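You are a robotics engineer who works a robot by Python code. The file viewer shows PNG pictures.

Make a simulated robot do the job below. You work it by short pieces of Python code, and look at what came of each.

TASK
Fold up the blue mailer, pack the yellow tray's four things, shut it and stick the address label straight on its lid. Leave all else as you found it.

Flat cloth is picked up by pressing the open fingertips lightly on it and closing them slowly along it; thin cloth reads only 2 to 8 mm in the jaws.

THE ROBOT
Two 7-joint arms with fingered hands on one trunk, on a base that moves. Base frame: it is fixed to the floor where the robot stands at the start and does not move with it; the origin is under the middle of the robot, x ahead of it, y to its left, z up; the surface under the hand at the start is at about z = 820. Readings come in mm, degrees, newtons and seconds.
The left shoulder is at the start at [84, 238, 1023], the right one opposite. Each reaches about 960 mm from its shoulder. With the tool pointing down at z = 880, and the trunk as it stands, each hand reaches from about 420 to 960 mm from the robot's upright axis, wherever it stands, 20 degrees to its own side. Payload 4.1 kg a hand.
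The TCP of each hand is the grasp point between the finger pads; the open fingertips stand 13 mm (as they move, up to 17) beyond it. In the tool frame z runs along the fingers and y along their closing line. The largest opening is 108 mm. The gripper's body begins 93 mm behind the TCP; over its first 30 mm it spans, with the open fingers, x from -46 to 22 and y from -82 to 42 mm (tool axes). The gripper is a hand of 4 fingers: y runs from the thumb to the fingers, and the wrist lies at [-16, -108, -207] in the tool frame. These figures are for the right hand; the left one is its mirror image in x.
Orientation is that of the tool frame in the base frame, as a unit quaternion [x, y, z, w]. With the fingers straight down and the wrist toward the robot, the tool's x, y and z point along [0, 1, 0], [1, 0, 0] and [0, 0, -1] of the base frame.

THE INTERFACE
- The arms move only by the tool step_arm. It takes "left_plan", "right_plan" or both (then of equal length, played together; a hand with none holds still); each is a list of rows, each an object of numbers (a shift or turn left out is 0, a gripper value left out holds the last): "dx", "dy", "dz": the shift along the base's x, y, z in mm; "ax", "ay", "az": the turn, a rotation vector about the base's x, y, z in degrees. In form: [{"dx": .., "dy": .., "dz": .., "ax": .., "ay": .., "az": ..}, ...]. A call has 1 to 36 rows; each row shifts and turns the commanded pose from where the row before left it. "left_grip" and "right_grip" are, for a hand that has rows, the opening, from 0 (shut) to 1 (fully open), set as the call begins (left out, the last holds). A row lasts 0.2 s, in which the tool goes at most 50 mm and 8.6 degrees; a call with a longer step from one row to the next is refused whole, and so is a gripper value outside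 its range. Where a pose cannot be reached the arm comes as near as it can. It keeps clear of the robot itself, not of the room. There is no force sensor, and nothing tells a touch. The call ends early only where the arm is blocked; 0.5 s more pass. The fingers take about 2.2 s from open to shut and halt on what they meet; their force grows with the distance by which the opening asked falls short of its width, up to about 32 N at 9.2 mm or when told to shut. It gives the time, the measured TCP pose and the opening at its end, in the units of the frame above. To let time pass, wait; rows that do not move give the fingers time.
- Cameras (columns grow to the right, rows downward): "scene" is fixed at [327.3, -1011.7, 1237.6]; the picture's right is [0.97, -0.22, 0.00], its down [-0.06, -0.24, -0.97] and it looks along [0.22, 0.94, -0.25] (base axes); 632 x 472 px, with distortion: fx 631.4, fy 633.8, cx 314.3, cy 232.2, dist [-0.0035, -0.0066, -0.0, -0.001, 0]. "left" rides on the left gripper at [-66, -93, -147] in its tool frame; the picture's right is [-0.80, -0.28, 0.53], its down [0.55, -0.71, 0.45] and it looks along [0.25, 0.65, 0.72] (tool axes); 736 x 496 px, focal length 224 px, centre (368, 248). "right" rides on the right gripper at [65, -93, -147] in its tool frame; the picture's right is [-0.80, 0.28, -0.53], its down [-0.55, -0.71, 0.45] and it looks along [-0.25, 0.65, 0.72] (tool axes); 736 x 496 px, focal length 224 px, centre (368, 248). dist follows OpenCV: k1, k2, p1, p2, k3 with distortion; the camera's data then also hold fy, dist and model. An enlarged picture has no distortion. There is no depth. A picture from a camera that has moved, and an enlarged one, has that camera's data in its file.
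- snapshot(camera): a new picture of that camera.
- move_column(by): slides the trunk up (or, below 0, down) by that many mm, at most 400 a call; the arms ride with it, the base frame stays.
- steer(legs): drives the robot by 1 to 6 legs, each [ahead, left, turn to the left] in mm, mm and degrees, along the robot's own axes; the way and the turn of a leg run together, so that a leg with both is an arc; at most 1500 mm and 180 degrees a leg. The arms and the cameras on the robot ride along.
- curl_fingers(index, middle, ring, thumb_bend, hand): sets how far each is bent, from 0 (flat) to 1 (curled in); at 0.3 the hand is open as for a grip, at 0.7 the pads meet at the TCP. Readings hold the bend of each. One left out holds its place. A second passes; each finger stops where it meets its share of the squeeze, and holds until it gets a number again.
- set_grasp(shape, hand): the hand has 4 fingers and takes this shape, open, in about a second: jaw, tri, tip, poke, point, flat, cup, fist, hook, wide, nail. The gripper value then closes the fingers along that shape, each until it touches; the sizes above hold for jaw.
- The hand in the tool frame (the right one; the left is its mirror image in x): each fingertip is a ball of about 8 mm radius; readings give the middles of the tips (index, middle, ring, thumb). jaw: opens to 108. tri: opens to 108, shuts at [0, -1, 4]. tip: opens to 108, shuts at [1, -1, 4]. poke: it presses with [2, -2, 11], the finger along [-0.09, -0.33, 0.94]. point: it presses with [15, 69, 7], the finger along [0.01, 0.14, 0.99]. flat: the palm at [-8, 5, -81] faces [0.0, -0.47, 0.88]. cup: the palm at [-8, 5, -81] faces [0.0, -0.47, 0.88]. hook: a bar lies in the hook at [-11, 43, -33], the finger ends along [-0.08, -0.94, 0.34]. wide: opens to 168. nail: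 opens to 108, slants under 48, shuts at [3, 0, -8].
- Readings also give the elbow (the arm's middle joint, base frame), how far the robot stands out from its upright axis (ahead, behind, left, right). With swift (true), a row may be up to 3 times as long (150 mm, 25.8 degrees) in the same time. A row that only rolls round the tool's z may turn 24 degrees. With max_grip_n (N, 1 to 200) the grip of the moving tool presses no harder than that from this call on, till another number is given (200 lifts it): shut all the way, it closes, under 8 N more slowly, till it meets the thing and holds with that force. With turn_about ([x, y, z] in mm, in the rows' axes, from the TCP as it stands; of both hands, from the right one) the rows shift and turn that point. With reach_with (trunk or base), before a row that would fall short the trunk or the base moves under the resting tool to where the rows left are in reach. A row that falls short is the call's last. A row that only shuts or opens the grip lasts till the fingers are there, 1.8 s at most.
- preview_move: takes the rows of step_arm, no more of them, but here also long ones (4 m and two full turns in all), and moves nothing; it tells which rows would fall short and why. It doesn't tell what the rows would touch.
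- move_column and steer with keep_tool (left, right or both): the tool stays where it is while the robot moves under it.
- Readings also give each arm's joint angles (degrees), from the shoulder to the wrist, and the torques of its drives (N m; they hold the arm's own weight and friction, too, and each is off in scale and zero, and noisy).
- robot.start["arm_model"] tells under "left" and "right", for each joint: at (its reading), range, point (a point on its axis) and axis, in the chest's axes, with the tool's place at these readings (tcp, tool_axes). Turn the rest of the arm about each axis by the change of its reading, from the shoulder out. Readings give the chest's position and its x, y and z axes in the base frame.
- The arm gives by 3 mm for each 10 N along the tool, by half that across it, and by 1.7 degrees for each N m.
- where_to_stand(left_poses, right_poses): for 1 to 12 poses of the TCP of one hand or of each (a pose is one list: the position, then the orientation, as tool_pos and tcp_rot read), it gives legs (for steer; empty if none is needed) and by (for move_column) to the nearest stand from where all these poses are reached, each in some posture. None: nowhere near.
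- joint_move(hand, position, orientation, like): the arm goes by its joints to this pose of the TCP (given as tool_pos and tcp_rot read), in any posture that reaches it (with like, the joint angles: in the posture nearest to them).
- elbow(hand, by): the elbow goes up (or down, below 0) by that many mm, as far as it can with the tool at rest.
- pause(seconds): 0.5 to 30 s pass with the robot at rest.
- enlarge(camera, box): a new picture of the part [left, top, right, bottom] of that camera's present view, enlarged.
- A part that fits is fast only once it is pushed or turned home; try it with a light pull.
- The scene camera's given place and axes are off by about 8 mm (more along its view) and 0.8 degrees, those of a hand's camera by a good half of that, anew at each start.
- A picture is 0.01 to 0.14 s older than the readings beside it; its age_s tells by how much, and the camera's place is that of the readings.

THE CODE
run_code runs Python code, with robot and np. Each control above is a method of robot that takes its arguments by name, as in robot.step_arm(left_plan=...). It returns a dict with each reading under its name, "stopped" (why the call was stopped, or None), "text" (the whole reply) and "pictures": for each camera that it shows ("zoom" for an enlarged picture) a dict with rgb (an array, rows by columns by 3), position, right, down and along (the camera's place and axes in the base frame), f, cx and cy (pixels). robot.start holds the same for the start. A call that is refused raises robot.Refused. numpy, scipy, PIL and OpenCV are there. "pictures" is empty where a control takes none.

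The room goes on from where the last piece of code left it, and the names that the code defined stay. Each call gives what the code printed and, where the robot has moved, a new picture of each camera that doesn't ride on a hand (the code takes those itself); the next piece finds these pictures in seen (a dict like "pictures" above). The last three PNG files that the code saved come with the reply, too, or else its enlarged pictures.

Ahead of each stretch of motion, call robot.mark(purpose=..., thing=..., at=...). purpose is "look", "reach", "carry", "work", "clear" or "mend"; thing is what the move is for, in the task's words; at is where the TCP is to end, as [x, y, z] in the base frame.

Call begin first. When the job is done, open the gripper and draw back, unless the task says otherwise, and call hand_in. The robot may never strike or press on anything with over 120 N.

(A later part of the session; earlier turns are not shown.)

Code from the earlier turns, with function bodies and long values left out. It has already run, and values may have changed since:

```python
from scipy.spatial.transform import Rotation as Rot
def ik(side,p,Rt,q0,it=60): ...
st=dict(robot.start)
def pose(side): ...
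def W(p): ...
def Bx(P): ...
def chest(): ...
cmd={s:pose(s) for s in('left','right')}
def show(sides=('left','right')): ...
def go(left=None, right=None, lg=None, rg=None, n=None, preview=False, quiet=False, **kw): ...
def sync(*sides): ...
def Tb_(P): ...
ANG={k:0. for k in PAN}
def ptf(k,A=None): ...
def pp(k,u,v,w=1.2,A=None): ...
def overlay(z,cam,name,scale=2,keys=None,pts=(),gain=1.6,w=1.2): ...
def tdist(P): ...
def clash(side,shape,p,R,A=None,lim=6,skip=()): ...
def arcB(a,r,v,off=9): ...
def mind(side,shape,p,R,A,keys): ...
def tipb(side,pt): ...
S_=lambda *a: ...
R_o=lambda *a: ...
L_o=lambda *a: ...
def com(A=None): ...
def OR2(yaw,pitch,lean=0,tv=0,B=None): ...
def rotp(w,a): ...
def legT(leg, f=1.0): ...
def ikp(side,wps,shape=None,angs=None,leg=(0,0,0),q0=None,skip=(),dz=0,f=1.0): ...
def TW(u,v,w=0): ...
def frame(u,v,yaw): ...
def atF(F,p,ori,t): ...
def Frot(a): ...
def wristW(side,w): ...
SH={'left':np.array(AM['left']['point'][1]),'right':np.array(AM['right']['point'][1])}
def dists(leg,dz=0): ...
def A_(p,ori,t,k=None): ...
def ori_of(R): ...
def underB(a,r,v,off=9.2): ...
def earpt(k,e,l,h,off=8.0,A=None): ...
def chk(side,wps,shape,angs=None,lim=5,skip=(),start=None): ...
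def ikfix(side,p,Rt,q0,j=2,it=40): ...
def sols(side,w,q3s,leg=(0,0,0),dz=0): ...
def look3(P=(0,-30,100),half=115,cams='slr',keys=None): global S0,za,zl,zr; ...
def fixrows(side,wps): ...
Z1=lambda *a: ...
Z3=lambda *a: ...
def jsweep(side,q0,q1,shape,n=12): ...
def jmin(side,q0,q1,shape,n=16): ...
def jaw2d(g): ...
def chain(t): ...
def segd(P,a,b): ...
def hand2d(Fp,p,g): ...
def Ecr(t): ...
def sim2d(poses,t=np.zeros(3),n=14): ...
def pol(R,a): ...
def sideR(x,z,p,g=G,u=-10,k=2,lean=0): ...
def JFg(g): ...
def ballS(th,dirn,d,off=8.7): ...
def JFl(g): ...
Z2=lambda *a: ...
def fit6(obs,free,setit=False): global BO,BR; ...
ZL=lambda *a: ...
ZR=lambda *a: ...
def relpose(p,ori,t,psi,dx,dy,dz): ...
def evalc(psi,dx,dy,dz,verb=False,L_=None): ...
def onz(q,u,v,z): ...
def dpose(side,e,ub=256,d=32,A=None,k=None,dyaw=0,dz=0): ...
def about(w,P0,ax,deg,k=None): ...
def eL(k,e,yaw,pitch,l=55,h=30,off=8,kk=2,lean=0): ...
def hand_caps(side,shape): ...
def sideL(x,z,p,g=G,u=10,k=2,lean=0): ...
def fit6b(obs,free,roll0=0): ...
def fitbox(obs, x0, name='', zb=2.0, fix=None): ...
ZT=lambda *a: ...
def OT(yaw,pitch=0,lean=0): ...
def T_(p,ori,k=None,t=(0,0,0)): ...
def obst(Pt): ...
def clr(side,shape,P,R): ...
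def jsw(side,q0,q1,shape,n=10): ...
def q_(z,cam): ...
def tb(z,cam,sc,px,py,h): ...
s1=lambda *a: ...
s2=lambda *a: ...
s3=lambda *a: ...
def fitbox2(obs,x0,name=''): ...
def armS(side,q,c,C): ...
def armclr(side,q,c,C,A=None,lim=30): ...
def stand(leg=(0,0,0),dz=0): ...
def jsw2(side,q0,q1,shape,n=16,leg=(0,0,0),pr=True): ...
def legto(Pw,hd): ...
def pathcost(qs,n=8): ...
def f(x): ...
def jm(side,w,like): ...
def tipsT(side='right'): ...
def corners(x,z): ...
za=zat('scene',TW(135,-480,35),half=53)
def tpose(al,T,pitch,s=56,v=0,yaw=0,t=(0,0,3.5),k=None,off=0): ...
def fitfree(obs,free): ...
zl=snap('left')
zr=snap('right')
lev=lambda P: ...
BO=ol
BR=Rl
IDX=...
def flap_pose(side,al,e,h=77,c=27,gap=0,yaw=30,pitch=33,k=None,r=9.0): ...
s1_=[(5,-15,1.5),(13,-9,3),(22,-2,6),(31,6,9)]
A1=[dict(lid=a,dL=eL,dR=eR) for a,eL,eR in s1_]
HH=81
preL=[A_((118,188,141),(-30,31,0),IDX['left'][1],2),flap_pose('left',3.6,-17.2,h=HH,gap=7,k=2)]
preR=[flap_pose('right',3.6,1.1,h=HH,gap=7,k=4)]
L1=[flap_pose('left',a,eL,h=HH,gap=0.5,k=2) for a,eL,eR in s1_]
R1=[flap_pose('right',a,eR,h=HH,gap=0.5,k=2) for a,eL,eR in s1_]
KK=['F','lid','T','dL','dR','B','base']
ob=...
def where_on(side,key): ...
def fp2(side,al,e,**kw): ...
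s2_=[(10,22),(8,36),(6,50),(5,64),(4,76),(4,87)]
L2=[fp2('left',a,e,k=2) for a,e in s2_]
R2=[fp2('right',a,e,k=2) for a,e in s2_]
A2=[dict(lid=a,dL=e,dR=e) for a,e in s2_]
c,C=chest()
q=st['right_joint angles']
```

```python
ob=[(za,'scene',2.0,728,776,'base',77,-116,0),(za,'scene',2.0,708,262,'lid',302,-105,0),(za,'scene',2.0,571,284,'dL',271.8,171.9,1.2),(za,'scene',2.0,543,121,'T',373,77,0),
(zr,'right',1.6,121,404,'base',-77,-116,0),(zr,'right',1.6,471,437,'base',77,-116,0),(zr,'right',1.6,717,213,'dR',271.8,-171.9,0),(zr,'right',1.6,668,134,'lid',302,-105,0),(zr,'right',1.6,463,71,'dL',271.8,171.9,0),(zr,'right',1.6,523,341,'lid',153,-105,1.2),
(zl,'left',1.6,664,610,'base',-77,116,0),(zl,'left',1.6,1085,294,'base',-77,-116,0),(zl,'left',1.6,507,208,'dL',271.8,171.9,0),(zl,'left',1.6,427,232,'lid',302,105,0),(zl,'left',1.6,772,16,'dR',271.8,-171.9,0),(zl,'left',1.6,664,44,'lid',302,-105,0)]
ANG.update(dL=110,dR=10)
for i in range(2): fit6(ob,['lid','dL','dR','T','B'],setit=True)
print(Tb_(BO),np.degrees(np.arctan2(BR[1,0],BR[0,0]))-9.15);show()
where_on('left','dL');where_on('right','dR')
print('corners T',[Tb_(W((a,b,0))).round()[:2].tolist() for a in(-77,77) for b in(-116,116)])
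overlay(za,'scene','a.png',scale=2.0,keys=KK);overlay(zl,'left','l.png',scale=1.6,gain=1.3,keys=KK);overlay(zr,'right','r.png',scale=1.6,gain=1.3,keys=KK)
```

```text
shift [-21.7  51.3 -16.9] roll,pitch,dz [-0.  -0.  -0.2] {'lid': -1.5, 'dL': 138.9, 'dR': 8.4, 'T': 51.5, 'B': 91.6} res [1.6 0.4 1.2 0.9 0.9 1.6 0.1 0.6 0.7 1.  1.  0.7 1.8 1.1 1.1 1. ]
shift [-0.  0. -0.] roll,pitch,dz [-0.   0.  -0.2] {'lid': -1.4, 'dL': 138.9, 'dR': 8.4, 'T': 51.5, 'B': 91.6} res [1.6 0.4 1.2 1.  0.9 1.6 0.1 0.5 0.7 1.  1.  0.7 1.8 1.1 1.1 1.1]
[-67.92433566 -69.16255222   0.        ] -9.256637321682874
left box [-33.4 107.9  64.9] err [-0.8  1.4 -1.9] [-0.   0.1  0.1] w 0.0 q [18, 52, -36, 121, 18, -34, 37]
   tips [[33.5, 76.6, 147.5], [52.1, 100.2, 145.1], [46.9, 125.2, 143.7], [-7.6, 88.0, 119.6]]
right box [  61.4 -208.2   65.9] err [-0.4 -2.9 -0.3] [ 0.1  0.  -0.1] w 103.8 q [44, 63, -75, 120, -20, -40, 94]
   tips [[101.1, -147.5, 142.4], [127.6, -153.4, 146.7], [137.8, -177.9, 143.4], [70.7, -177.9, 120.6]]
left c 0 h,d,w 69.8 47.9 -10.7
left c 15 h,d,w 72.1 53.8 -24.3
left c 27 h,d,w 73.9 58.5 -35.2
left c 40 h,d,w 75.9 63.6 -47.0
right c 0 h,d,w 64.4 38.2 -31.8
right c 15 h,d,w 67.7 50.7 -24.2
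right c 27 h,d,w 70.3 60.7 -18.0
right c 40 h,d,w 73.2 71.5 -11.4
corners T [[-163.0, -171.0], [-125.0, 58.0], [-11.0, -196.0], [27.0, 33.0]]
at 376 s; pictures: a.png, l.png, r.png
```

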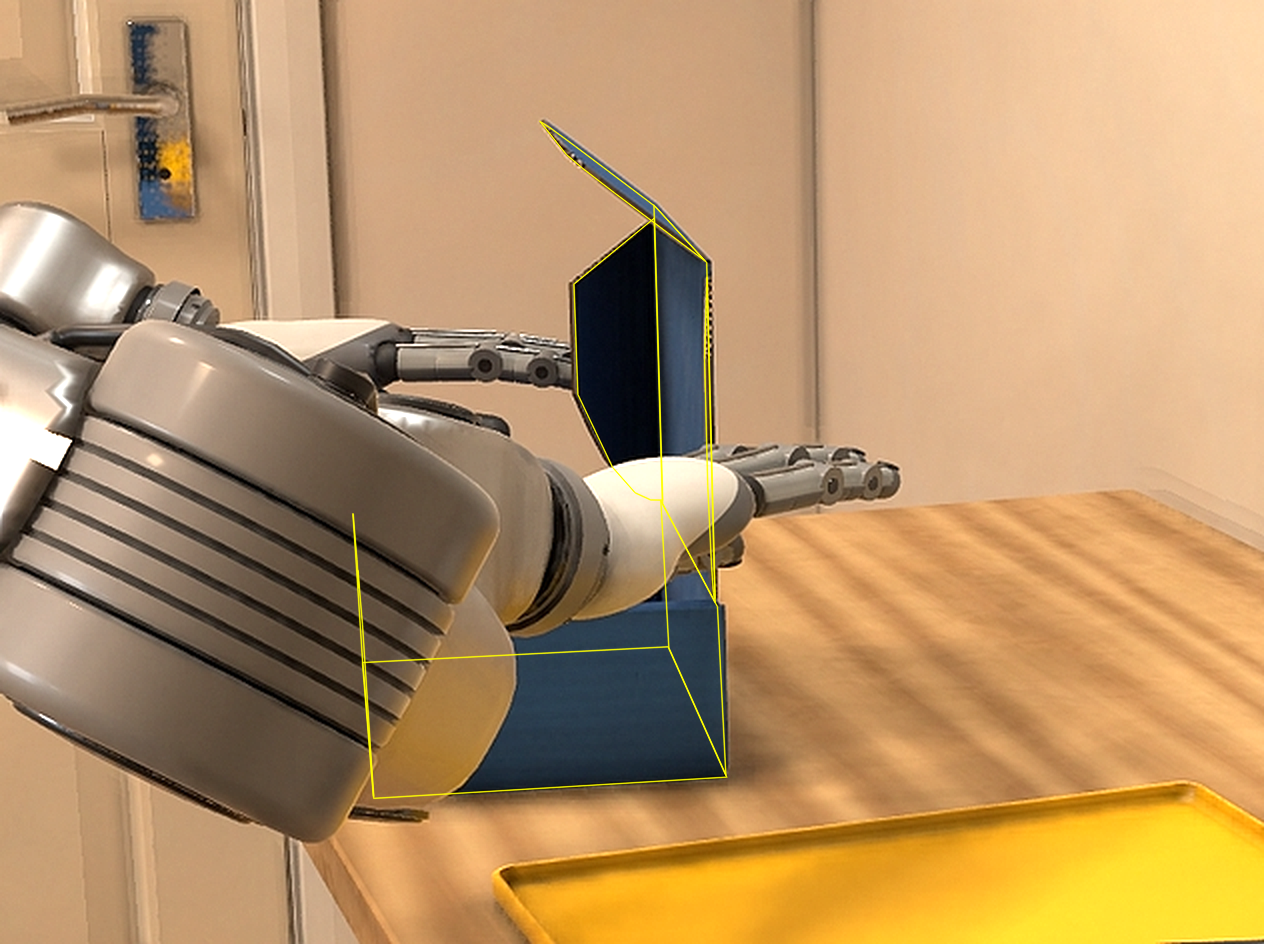

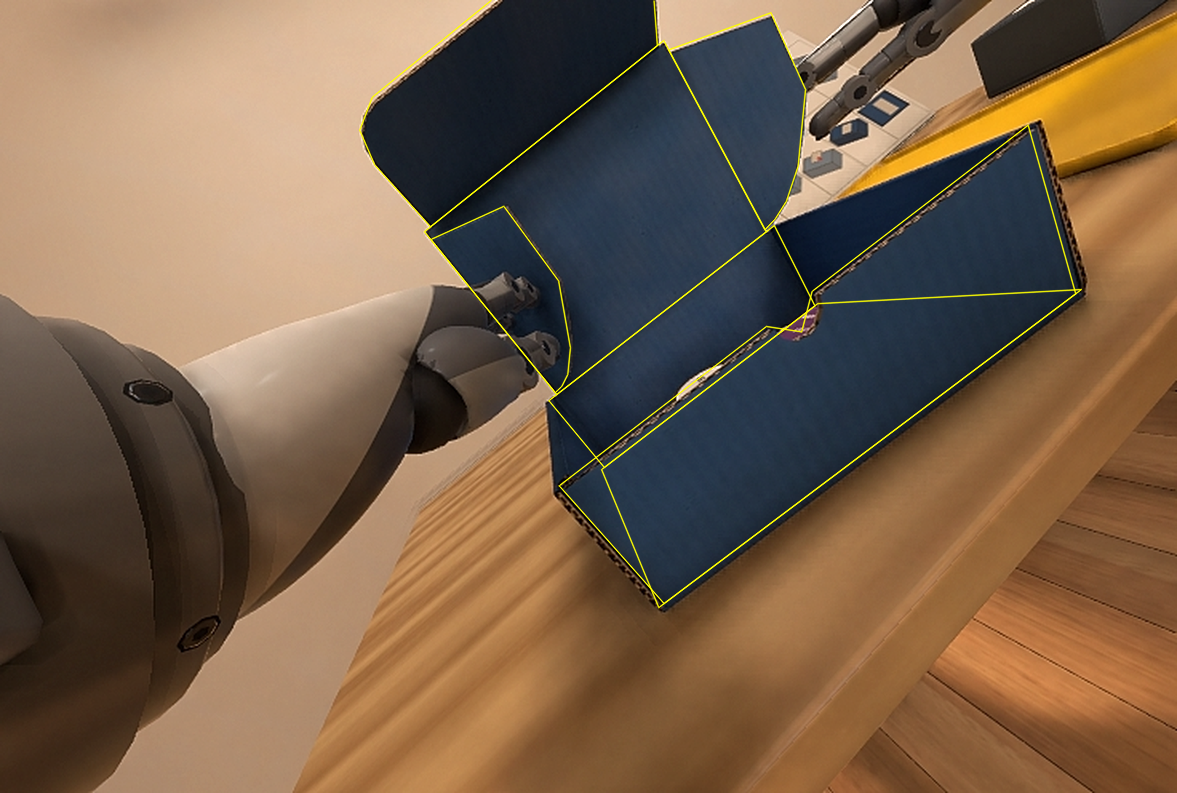

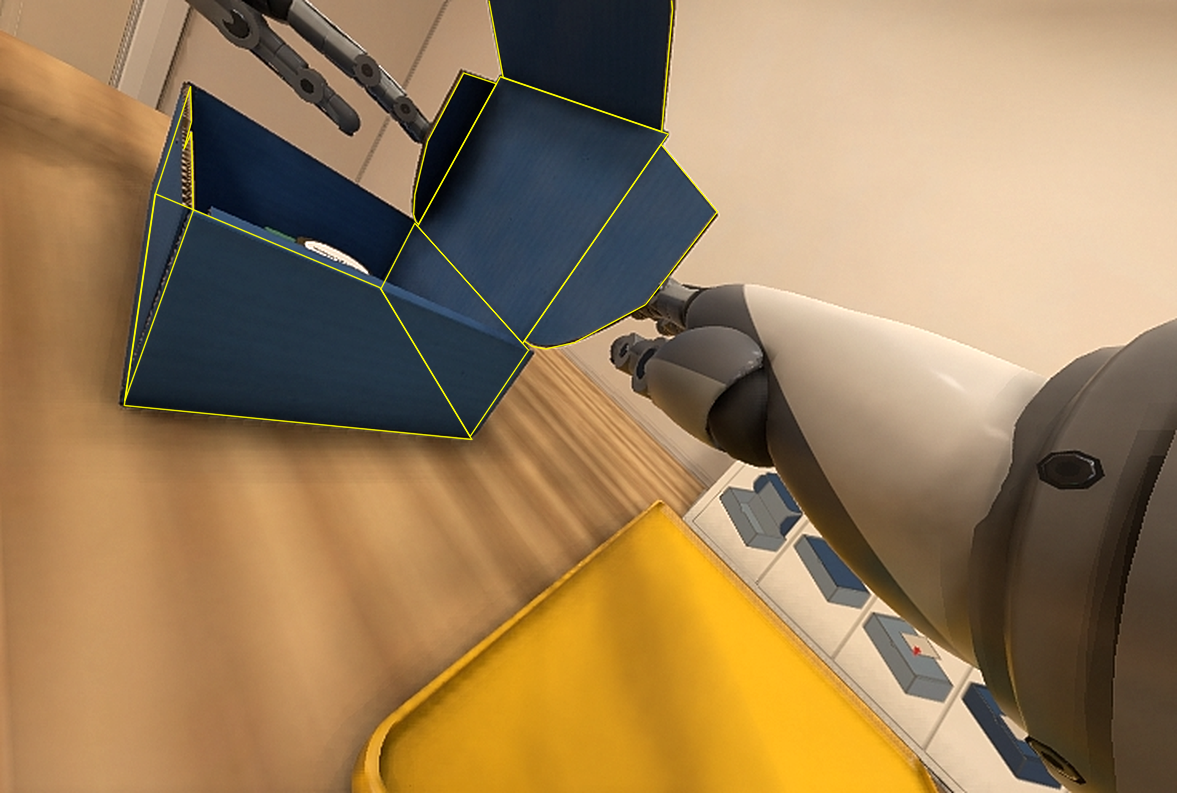

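```python
def face_pose(side,al,e,h,d,gap=0,yaw=30,pitch=33,k=None,r=8.0,tip=None):
    sg=1 if side=='left' else -1;key='dL' if side=='left' else 'dR';A=dict(ANG);A.update({'lid':al,key:e})
    w=A_(pp(key,153+h,sg*(104.9+d),-(r+gap),A),(-sg*yaw,pitch,0),IDX[side][1] if tip is None else tip);return w if k is None else w+(k,)
sync('left','right')
ANG['lid']=-1.0
w=face_pose('left',-1.4,139,70,48,yaw=13,r=10.7,tip=np.array(st['left_fingertips'][0]));print('check',((w[0]-cmd['left'][0])@BR).round(1),np.degrees(Rot.from_matrix(w[1]@cmd['left'][1].T).magnitude()))
uL=[face_pose('left',0,120,70,48,yaw=18,k=2,r=9),face_pose('left',1,100,70,48,yaw=24,k=2,r=9),face_pose('left',2,80,70,48,yaw=30,k=2,r=9),face_pose('left',2,60,72,46,yaw=35,k=2,r=9,gap=2),face_pose('left',2,58,95,28,yaw=35,pitch=30,k=2,gap=8),face_pose('left',2,60,110,16,yaw=35,pitch=28,k=2,gap=7)]
aL=[dict(lid=a,dL=e,dR=eR) for a,e,eR in[(0,120,7),(1,100,6),(2,80,5),(2,64,4),(2,64,4),(2,64,4)]]
pr,Rr_=cmd['right']
uR=[(pr,Rr_,6),(pr+BR@np.array([3,-5,2]),Rr_,2),flap_pose('right',2,4,h=92,c=29,gap=9,yaw=39,pitch=30,k=2,r=8),flap_pose('right',2,4,h=109,c=29,gap=6,yaw=32,pitch=28,k=2,r=8)]
print('L');chk('left',uL,'flat',angs=aL,lim=10);print('R');chk('right',uR,'flat',angs=aL[2:],lim=10)
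c,C=chest()
for side,ws in(('left',uL[-1:]+[face_pose('left',a,105,110,16,yaw=35,pitch=28) for a in(4,35,64)]),('right',uR[-1:]+[flap_pose('right',a,e,h=109,c=29,yaw=32,pitch=28,r=8) for a,e in((4,50),(4,98),(35,98),(64,98))])):
    q=st[side+'_joint angles']
    for w in ws:
        q,e,mg=ik(side,C.T@(w[0]-c),C.T@w[1],q);print(side,'tip',Bx(w[0]+w[1]@IDX[side][1]).round(),q.round(),round(mg),'wr',round(np.linalg.norm(wristW(side,w)-(c+C@SH[side]))),'|',armclr(side,q,c,C,lim=50))
```

```text
check [ 0.2 -0.   0.1] 0.12073184240137969
L
0 [-39 124  68] wr 447 index/dL:-1 middle/dL:4
1 [-39 147  67] wr 478 index/dL:-1 middle/dL:8
2 [-32 170  66] wr 516 index/dL:-1
3 [-16 190  69] wr 555 index/dL:0
4 [ -1 188  97] wr 556 index/dL:6
5 [  4 182 115] wr 553 index/dL:6
R
0 [  61 -208   66] wr 405 index/dR:3 thumb/dR:8
1 [  64 -213   68] wr 405 index/dR:5 thumb/dR:10
2 [  40 -226   87] wr 360 index/dR:5
3 [  31 -221  106] wr 342 index/dR:4
left tip [ 62. 127. 187.] [ 69.  74. -95.  95.  18.  19.  64.] 49 wr 553 | 
left tip [ 46. 110. 186.] [ 62.  75. -86.  98.   5.  17.  74.] 46 wr 530 | 
left tip [ -6. 110. 156.] [ 48.  79. -76. 103.  -1.  15.  73.] 41 wr 499 | 
left tip [-33. 110. 107.] [ 37.  77. -68. 103.  -2.  15.  68.] 41 wr 496 | 
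right tip [  91. -168.  179.] [ 33.  49. -55. 134.  -4. -72.  69.] 10 wr 342 | 
right tip [  41. -139.  174.] [ 24.  32. -49. 137. -11. -82.  54.] 7 wr 317 | 
right tip [  25. -108.  177.] [ 22.  21. -47. 134. -15. -85.  45.] 10 wr 323 | 
right tip [ -19. -108.  137.] [ 11.  15. -50. 134. -25. -80.  41.] 10 wr 315 | 
right tip [ -36. -108.   85.] [  5.  17. -53. 129. -31. -71.  45.] 15 wr 339 |
at 376 s; pictures: none, as the robot has not moved
```

```python
c,C=chest();print('shoulders',[Bx(c+C@SH[s]).round() for s in('left','right')])
for yw in(18,22,26):
    w=face_pose('left',2,66,110,16,yaw=yw,pitch=28,gap=6);print(yw,clash('left','flat',*w,dict(ANG,lid=2,dL=66),lim=10),[s for s in sols('left',w,[-20,-36,-55]) if s[0][5]<0])
w=flap_pose('right',2,4,h=109,c=29,gap=6,yaw=35,pitch=28,r=8);print([s for s in sols('right',w,[-50,-75]) if s[0][5]<0])
uL=[face_pose('left',0,120,70,48,yaw=15,k=2,r=9),face_pose('left',1,100,70,48,yaw=18,k=2,r=9),face_pose('left',2,80,70,48,yaw=21,k=2,r=9),face_pose('left',2,64,72,46,yaw=22,k=2,r=9,gap=3)]
aL=[dict(lid=a,dL=e,dR=eR) for a,e,eR in[(0,120,7),(1,100,6),(2,80,5),(2,64,4)]]
chk('left',uL,'flat',angs=aL,lim=10)
q=ikp('left',uL)
```

```text
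shoulders [array([-568.,  -32.,  351.]), array([-407., -473.,  372.])]
18 index/dL:3 thumb/dL:-2 [([24, 50, -20, 117, 53, -47, 8], 27, [-527, 288, 133]), ([30, 63, -36, 117, 48, -32, 22], 27, [-530, 330, 205]), ([40, 71, -55, 115, 35, -20, 42], 29, [-521, 349, 272])]
22 index/dL:4 thumb/dL:2 [([26, 52, -20, 114, 62, -45, 0], 30, [-524, 296, 146]), ([32, 64, -36, 114, 60, -31, 11], 30, [-526, 333, 217]), ([42, 72, -55, 114, 50, -18, 27], 30, [-518, 350, 281])]
26 index/dL:4 thumb/dL:5 [([27, 53, -20, 111, 71, -45, -8], 33, [-518, 301, 158]), ([34, 65, -36, 112, 73, -30, -1], 32, [-520, 335, 228]), ([45, 73, -55, 112, 70, -17, 8], 32, [-512, 350, 292])]
[([30, 49, -50, 134, -1, -69, 64], 10, [-329, -699, 129]), ([48, 62, -75, 133, -6, -65, 89], 11, [-278, -727, 247])]
0 [-41 121  68] wr 436 index/dL:-1 middle/dL:5
1 [-43 141  67] wr 454 index/dL:-1
2 [-38 161  66] wr 477 index/dL:-1
3 [-28 176  69] wr 496 index/dL:1
[-41 121  68] [ 20  58 -39 120  19 -27  40] e 0.0 mg 24 elbT [-567.  313.  154.] 
[-43 141  67] [ 23  64 -43 117  23 -18  41] e 0.0 mg 27 elbT [-567.  333.  190.] 
[-38 161  66] [ 28  68 -50 113  27 -10  40] e 0.0 mg 31 elbT [-558.  345.  224.] 
[-28 176  69] [ 33  70 -54 110  31  -6  39] e 0.0 mg 34 elbT [-546.  348.  244.]
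at 376 s; pictures: none, as the robot has not moved
```

```python
uL=[face_pose('left',0,120,70,48,yaw=15,pitch=31,k=2,r=9),face_pose('left',1,100,70,48,yaw=18,pitch=28,k=2,r=9),face_pose('left',2,80,70,48,yaw=21,pitch=25,k=2,r=9),face_pose('left',2,60,72,46,yaw=24,pitch=22,k=2,r=9,gap=5),face_pose('left',2,58,92,34,yaw=25,pitch=20,k=2,gap=12),face_pose('left',2,60,110,18,yaw=25,pitch=18,k=2,gap=13)]
aL=[dict(lid=a,dL=e,dR=eR) for a,e,eR in[(0,120,7),(1,100,6),(2,80,5),(2,62,4),(2,62,4),(2,62,4)]]
uR=[(pr,Rr_,6),(pr+BR@np.array([3,-5,2]),Rr_,2),flap_pose('right',2,4,h=92,c=31,gap=10,yaw=41,pitch=30,k=2,r=8),flap_pose('right',2,4,h=109,c=29,gap=8,yaw=35,pitch=28,k=2,r=8)]
chk('left',uL,'flat',angs=aL,lim=10);q=ikp('left',uL)
robot.mark(purpose='mend',thing="take a new touch on the mailer's dust flaps",at=uR[-1][0].round().tolist())
r=go(left=uL,right=uR)
ANG.update(lid=2,dL=70,dR=4,B=88)
look3((20,0,130),half=125,cams='slr',keys=KK)
```

```text
0 [-43 121  70] wr 433 index/dL:-1 middle/dL:5
1 [-49 143  73] wr 448 index/dL:-1
2 [-48 165  77] wr 469 index/dL:-1
3 [-36 187  84] wr 499 index/dL:1
4 [-24 189 108] wr 509 index/dL:8
5 [-13 183 130] wr 512 thumb/dL:8
[-43 121  70] [ 22  59 -40 121  21 -29  40] e 0.0 mg 23 elbT [-563.  319.  165.] 
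[-49 143  73] [ 27  67 -46 119  29 -23  39] e 0.0 mg 25 elbT [-558.  342.  218.] 
[-48 165  77] [ 35  73 -54 117  42 -19  32] e 0.0 mg 27 elbT [-546.  354.  266.] 
[-36 187  84] [ 45  76 -60 114  64 -18  15] e 0.0 mg 30 elbT [-525.  356.  306.] 
[-24 189 108] [ 45  74 -52 112  75 -27   5] e 0.0 mg 32 elbT [-515.  352.  298.] 
[-13 183 130] [ 44  70 -45 112  75 -37   5] e 0.0 mg 32 elbT [-501.  345.  284.] 
  >> left joints allow a turn about the tool's z of: [0.0, 0.0]
  >> right joints allow a turn about the tool's z of: [60.0, -340.0]
left box [-12.5 182.7 130.5] err [1.  0.1 0.8] [ 0.3  0.  -0.4] w 103.6 q [56, 76, -63, 113, 76, -26, 10]
   tips [[63.8, 131.8, 188.3], [85.4, 148.7, 185.9], [85.7, 174.2, 187.4], [20.2, 151.7, 175.5]]
right box [  33.7 -222.6  106.2] err [0.4 2.2 0.1] [-0.6  0.1  0.1] w 103.8 q [52, 64, -79, 134, -6, -65, 92]
   tips [[91.1, -165.6, 176.9], [115.2, -177.5, 178.5], [120.0, -203.8, 176.5], [52.8, -191.5, 157.8]]
at 379 s; pictures: scene, a.png, r.png, l.png
```

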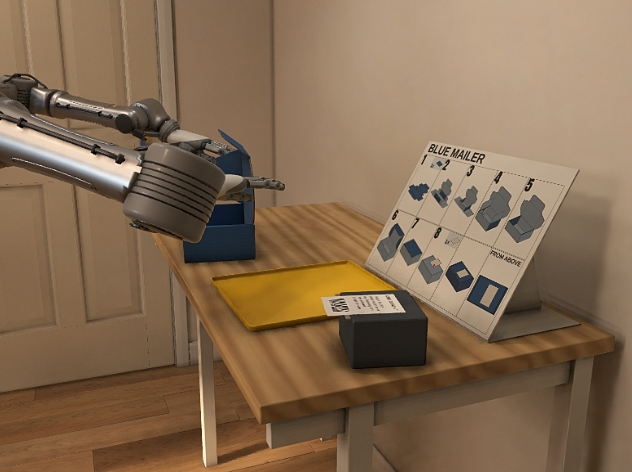

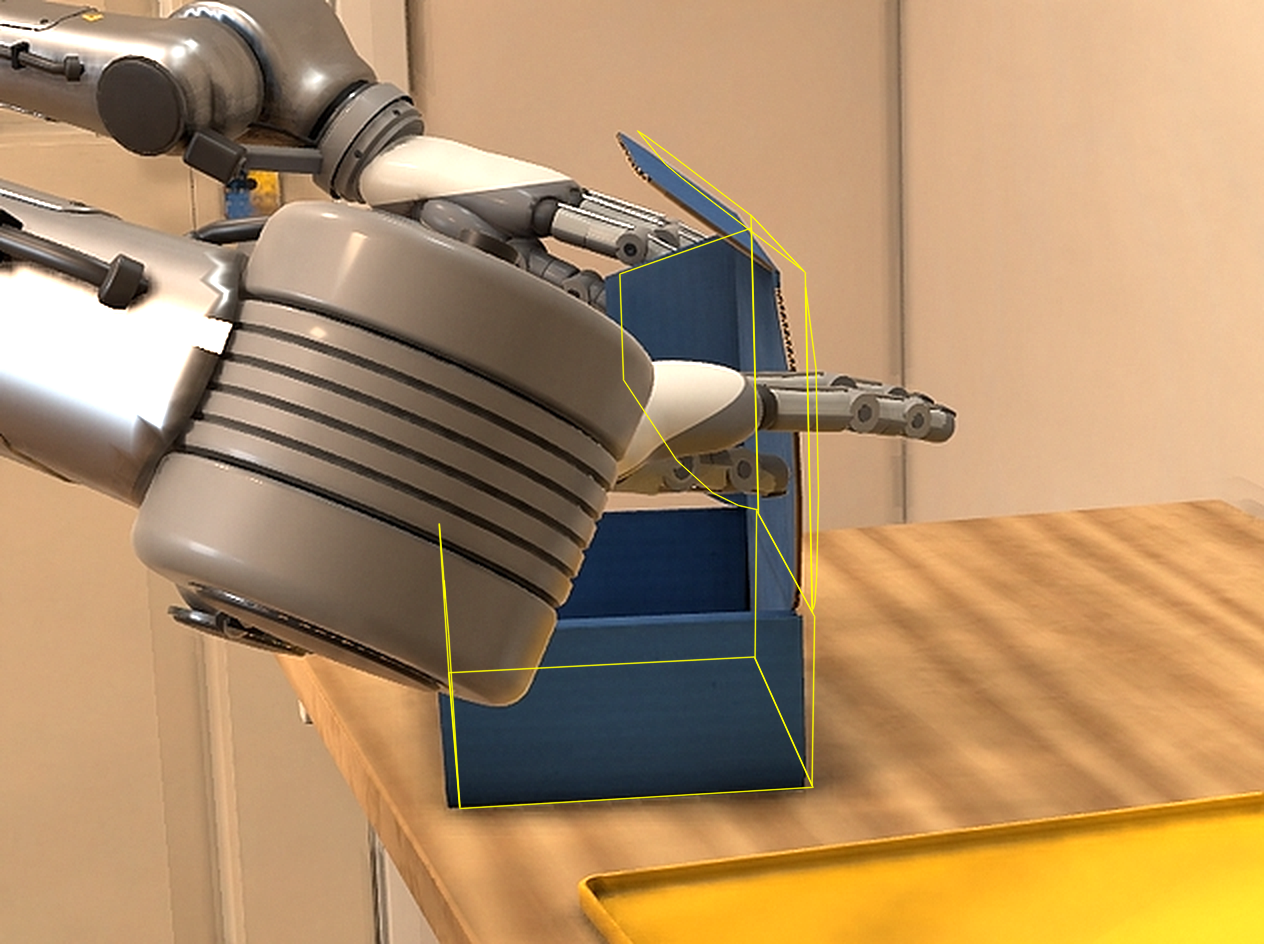

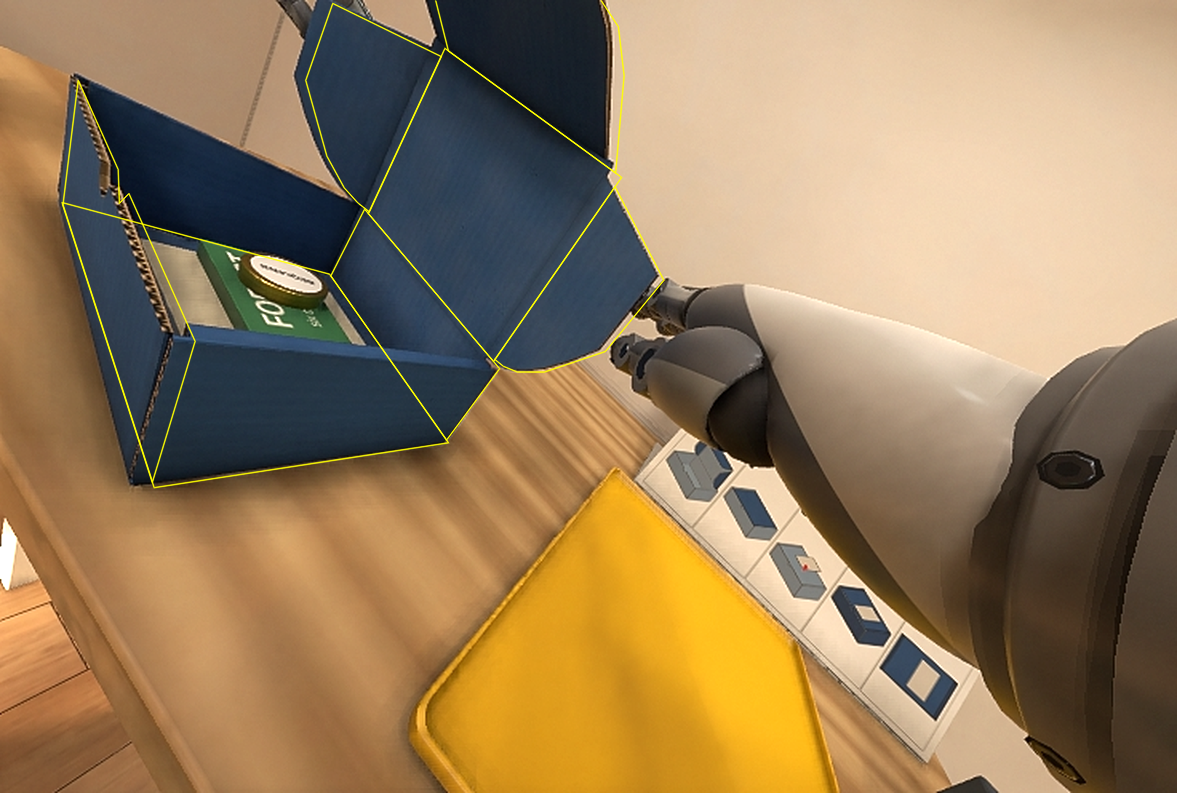

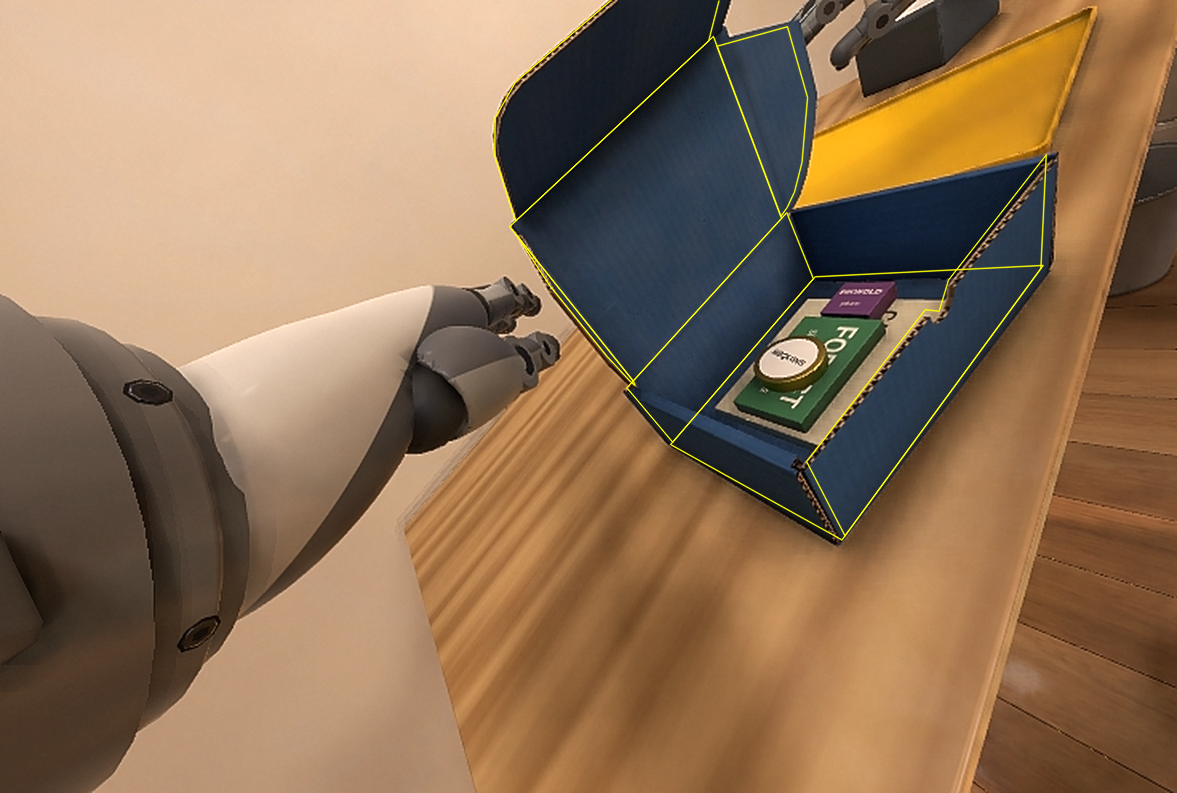

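```python
ob=[(za,'scene',2.0,448,807,'base',-77,-116,0),(za,'scene',2.0,806,787,'base',77,-116,0),(za,'scene',2.0,778,272,'lid',302,-105,0),(za,'scene',2.0,606,276,'dL',271.8,171.9,1.2),(za,'scene',2.0,618,134,'T',373,77,0),(za,'scene',2.0,801,492,'dR',219,-171.9,1.2),
(zr,'right',1.6,131,483,'base',-77,-116,0),(zr,'right',1.6,446,441,'base',77,-116,0),(zr,'right',1.6,660,277,'dR',271.8,-171.9,0),(zr,'right',1.6,603,350,'dR',219,-171.9,0),(zr,'right',1.6,617,166,'lid',302,-105,0),(zr,'right',1.6,294,76,'dL',219,171.9,0),
(zl,'left',1.6,838,545,'base',-77,116,0),(zl,'left',1.6,1053,268,'base',-77,-116,0),(zl,'left',1.6,511,226,'lid',302,105,0),(zl,'left',1.6,796,21,'dR',271.8,-171.9,0),(zl,'left',1.6,671,444,'base',77,116,0)]
fit6(ob,['lid','dL','dR','T','B'],setit=True)
print(Tb_(BO),np.degrees(np.arctan2(BR[1,0],BR[0,0]))-9.15);show()
where_on('left','dL');where_on('right','dR')
overlay(za,'scene','a.png',scale=2.0,keys=KK);overlay(zr,'right','r.png',scale=1.6,gain=1.3,keys=KK)
```

```text
shift [-1.6  1.3 -1.3] roll,pitch,dz [-0.2  0.1  0.5] {'lid': -1.0, 'dL': 71.0, 'dR': -0.4, 'T': 53.0, 'B': 92.2} res [0.1 0.7 0.5 0.2 0.2 0.6 0.6 1.4 0.8 0.5 1.1 0.6 0.4 0.5 0.4 0.8 0.6]
[-69.30255224 -67.61199276   0.        ] -10.54780828699695
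left box [-15.  181.1 130.5] err [1.  0.1 0.8] [ 0.3  0.  -0.4] w 103.6 q [56, 76, -63, 113, 76, -26, 10]
   tips [[62.5, 132.0, 188.3], [83.7, 149.3, 185.9], [83.4, 174.9, 187.4], [18.5, 150.9, 175.5]]
right box [  40.3 -223.   106.2] err [0.3 2.2 0.1] [-0.6  0.1  0.1] w 103.8 q [52, 64, -79, 134, -6, -65, 92]
   tips [[96.4, -164.8, 176.9], [120.8, -176.2, 178.5], [126.2, -202.3, 176.5], [58.7, -191.5, 157.8]]
left c 0 h,d,w 110.7 17.1 -21.6
left c 15 h,d,w 117.4 30.3 -23.6
left c 27 h,d,w 122.8 40.9 -25.2
left c 40 h,d,w 128.6 52.4 -26.9
right c 0 h,d,w 98.5 60.1 -23.4
right c 15 h,d,w 103.1 69.2 -12.3
right c 27 h,d,w 106.8 76.4 -3.5
right c 40 h,d,w 110.7 84.3 6.1
at 379 s; pictures: a.png, r.png
```

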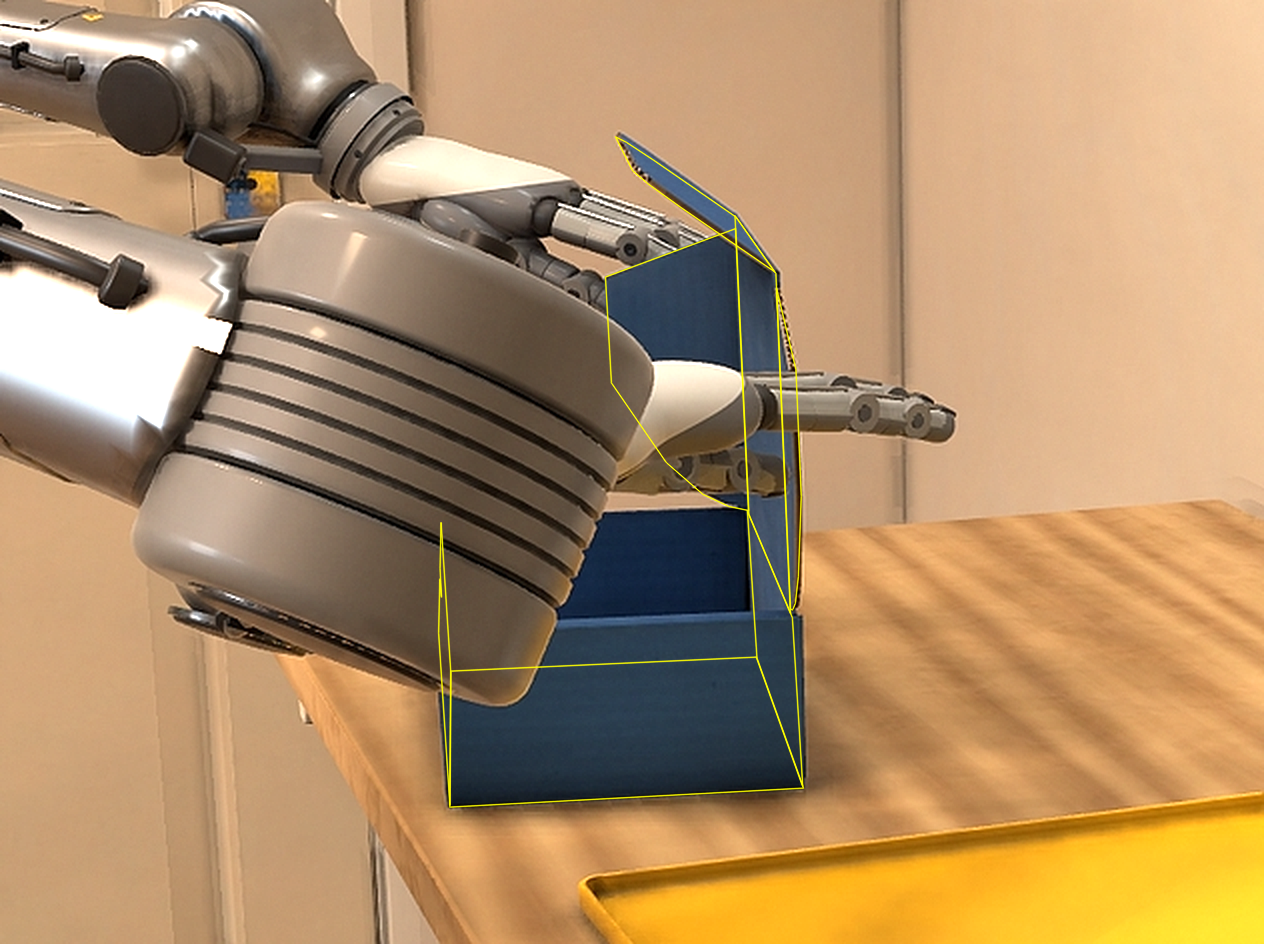

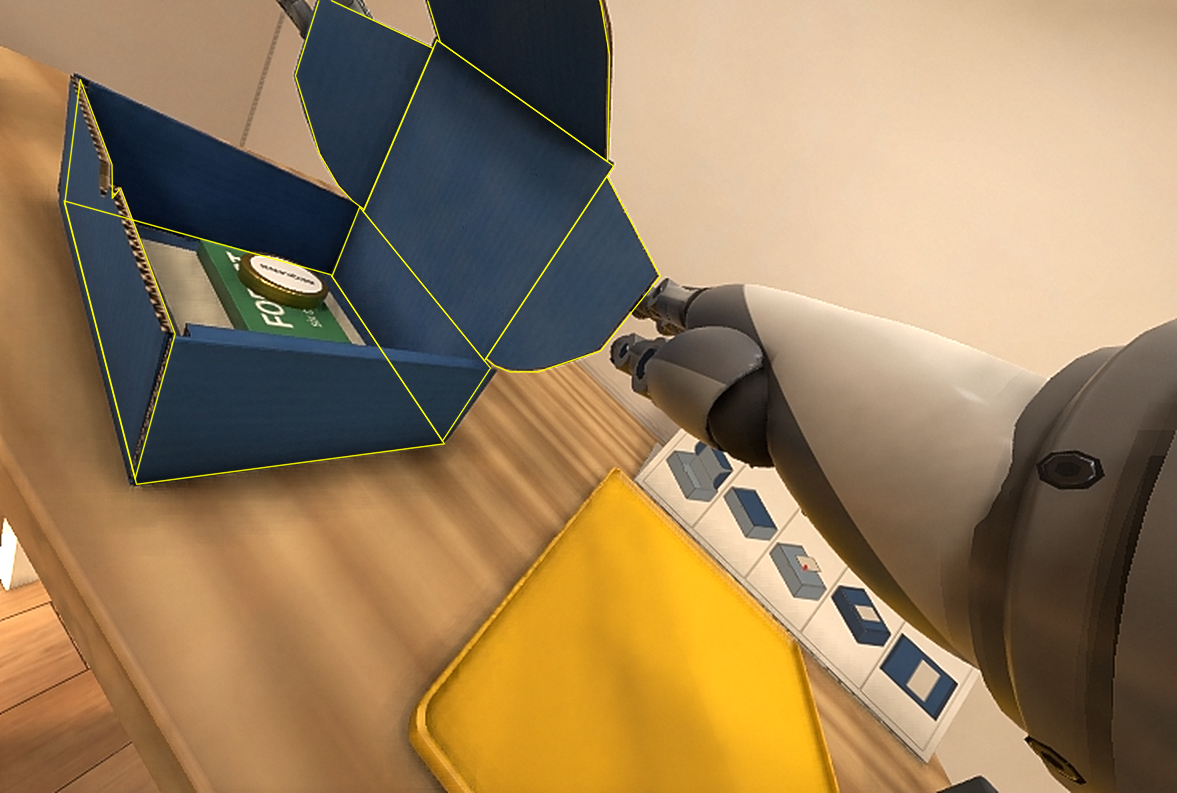

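```python
sync('left','right')
sA=[(-1,74,1),(2,86,8),(3,96,19),(2,98,32),(1,98,46)]
LA=[face_pose('left',a,eL,110,15,yaw=26,pitch=18,k=2) for a,eL,eR in sA]
RA=[flap_pose('right',a,eR,h=107,c=28,yaw=35,pitch=28,k=2,r=8) for a,eL,eR in sA];AA=[dict(lid=a,dL=eL,dR=eR) for a,eL,eR in sA]
print('L');chk('left',LA,'flat',angs=AA,lim=8);print('R');chk('right',RA,'flat',angs=AA,lim=8)
q=ikp('right',RA)
robot.mark(purpose='work',thing="fold in the dust flaps of the blue mailer",at=RA[-1][0].round().tolist())
r=go(left=LA,right=RA)
print(st['right_fingertips'][0],st['left_fingertips'][0])
ANG.update(AA[-1])
look3((20,0,130),half=125,cams='slr',keys=KK)
```

```text
L
0 [-16 169 130] wr 510 index/dL:-2 index/lid:7 thumb/dL:6
1 [-24 166 129] wr 502 index/lid:7 index/dL:-2
2 [-28 163 128] wr 498 index/lid:7 index/dL:-2
3 [-26 163 129] wr 499 index/lid:7 index/dL:-2
4 [-24 163 129] wr 500 index/lid:7 index/dL:-2
R
0 [  40 -217  105] wr 346 index/dR:-2
1 [  26 -217  104] wr 336 index/dR:-2
2 [  12 -214  103] wr 326 index/dR:-2
3 [   0 -208  102] wr 320 index/dR:-1
4 [ -11 -198  102] wr 316 index/dR:-1
[  40 -217  105] [ 33  50 -55 133  -3 -70  69] e 0.0 mg 11 elbT [-312. -700.  145.] 
[  26 -217  104] [ 27  43 -48 135  -3 -74  60] e 0.0 mg 9 elbT [-337. -677.  100.] 
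[  12 -214  103] [ 24  39 -46 136  -5 -76  56] e 0.0 mg 8 elbT [-352. -659.   74.] 
[   0 -208  102] [ 23  35 -46 137  -7 -78  52] e 0.0 mg 7 elbT [-361. -640.   56.] 
[ -11 -198  102] [ 22  31 -46 137  -9 -80  50] e 0.0 mg 7 elbT [-368. -618.   41.] 
  >> left joints allow a turn about the tool's z of: [0.0, -150.0]
  >> right joints allow a turn about the tool's z of: [40.0, -250.0]
left box [-24.7 164.1 129. ] err [-0.6  1.4 -0.1] [-0.6  0.1  1.1] w 103.6 q [55, 77, -62, 116, 74, -26, 13]
   tips [[53.3, 117.0, 185.1], [73.5, 132.0, 184.8], [73.6, 157.6, 185.9], [8.3, 134.2, 174.5]]
right box [ -11.8 -199.   102.1] err [-0.6 -1.2  0.2] [ 0.6 -0.4 -0.1] w 0.0 q [51, 56, -82, 139, -11, -78, 92]
   tips [[45.3, -144.1, 174.9], [69.2, -155.7, 176.0], [74.0, -181.9, 173.5], [6.4, -168.9, 154.5]]
[12.7, 103.5, -26.3] [-10.5, 103.6, -24.9]
at 381 s; pictures: scene, a.png, r.png, l.png
```

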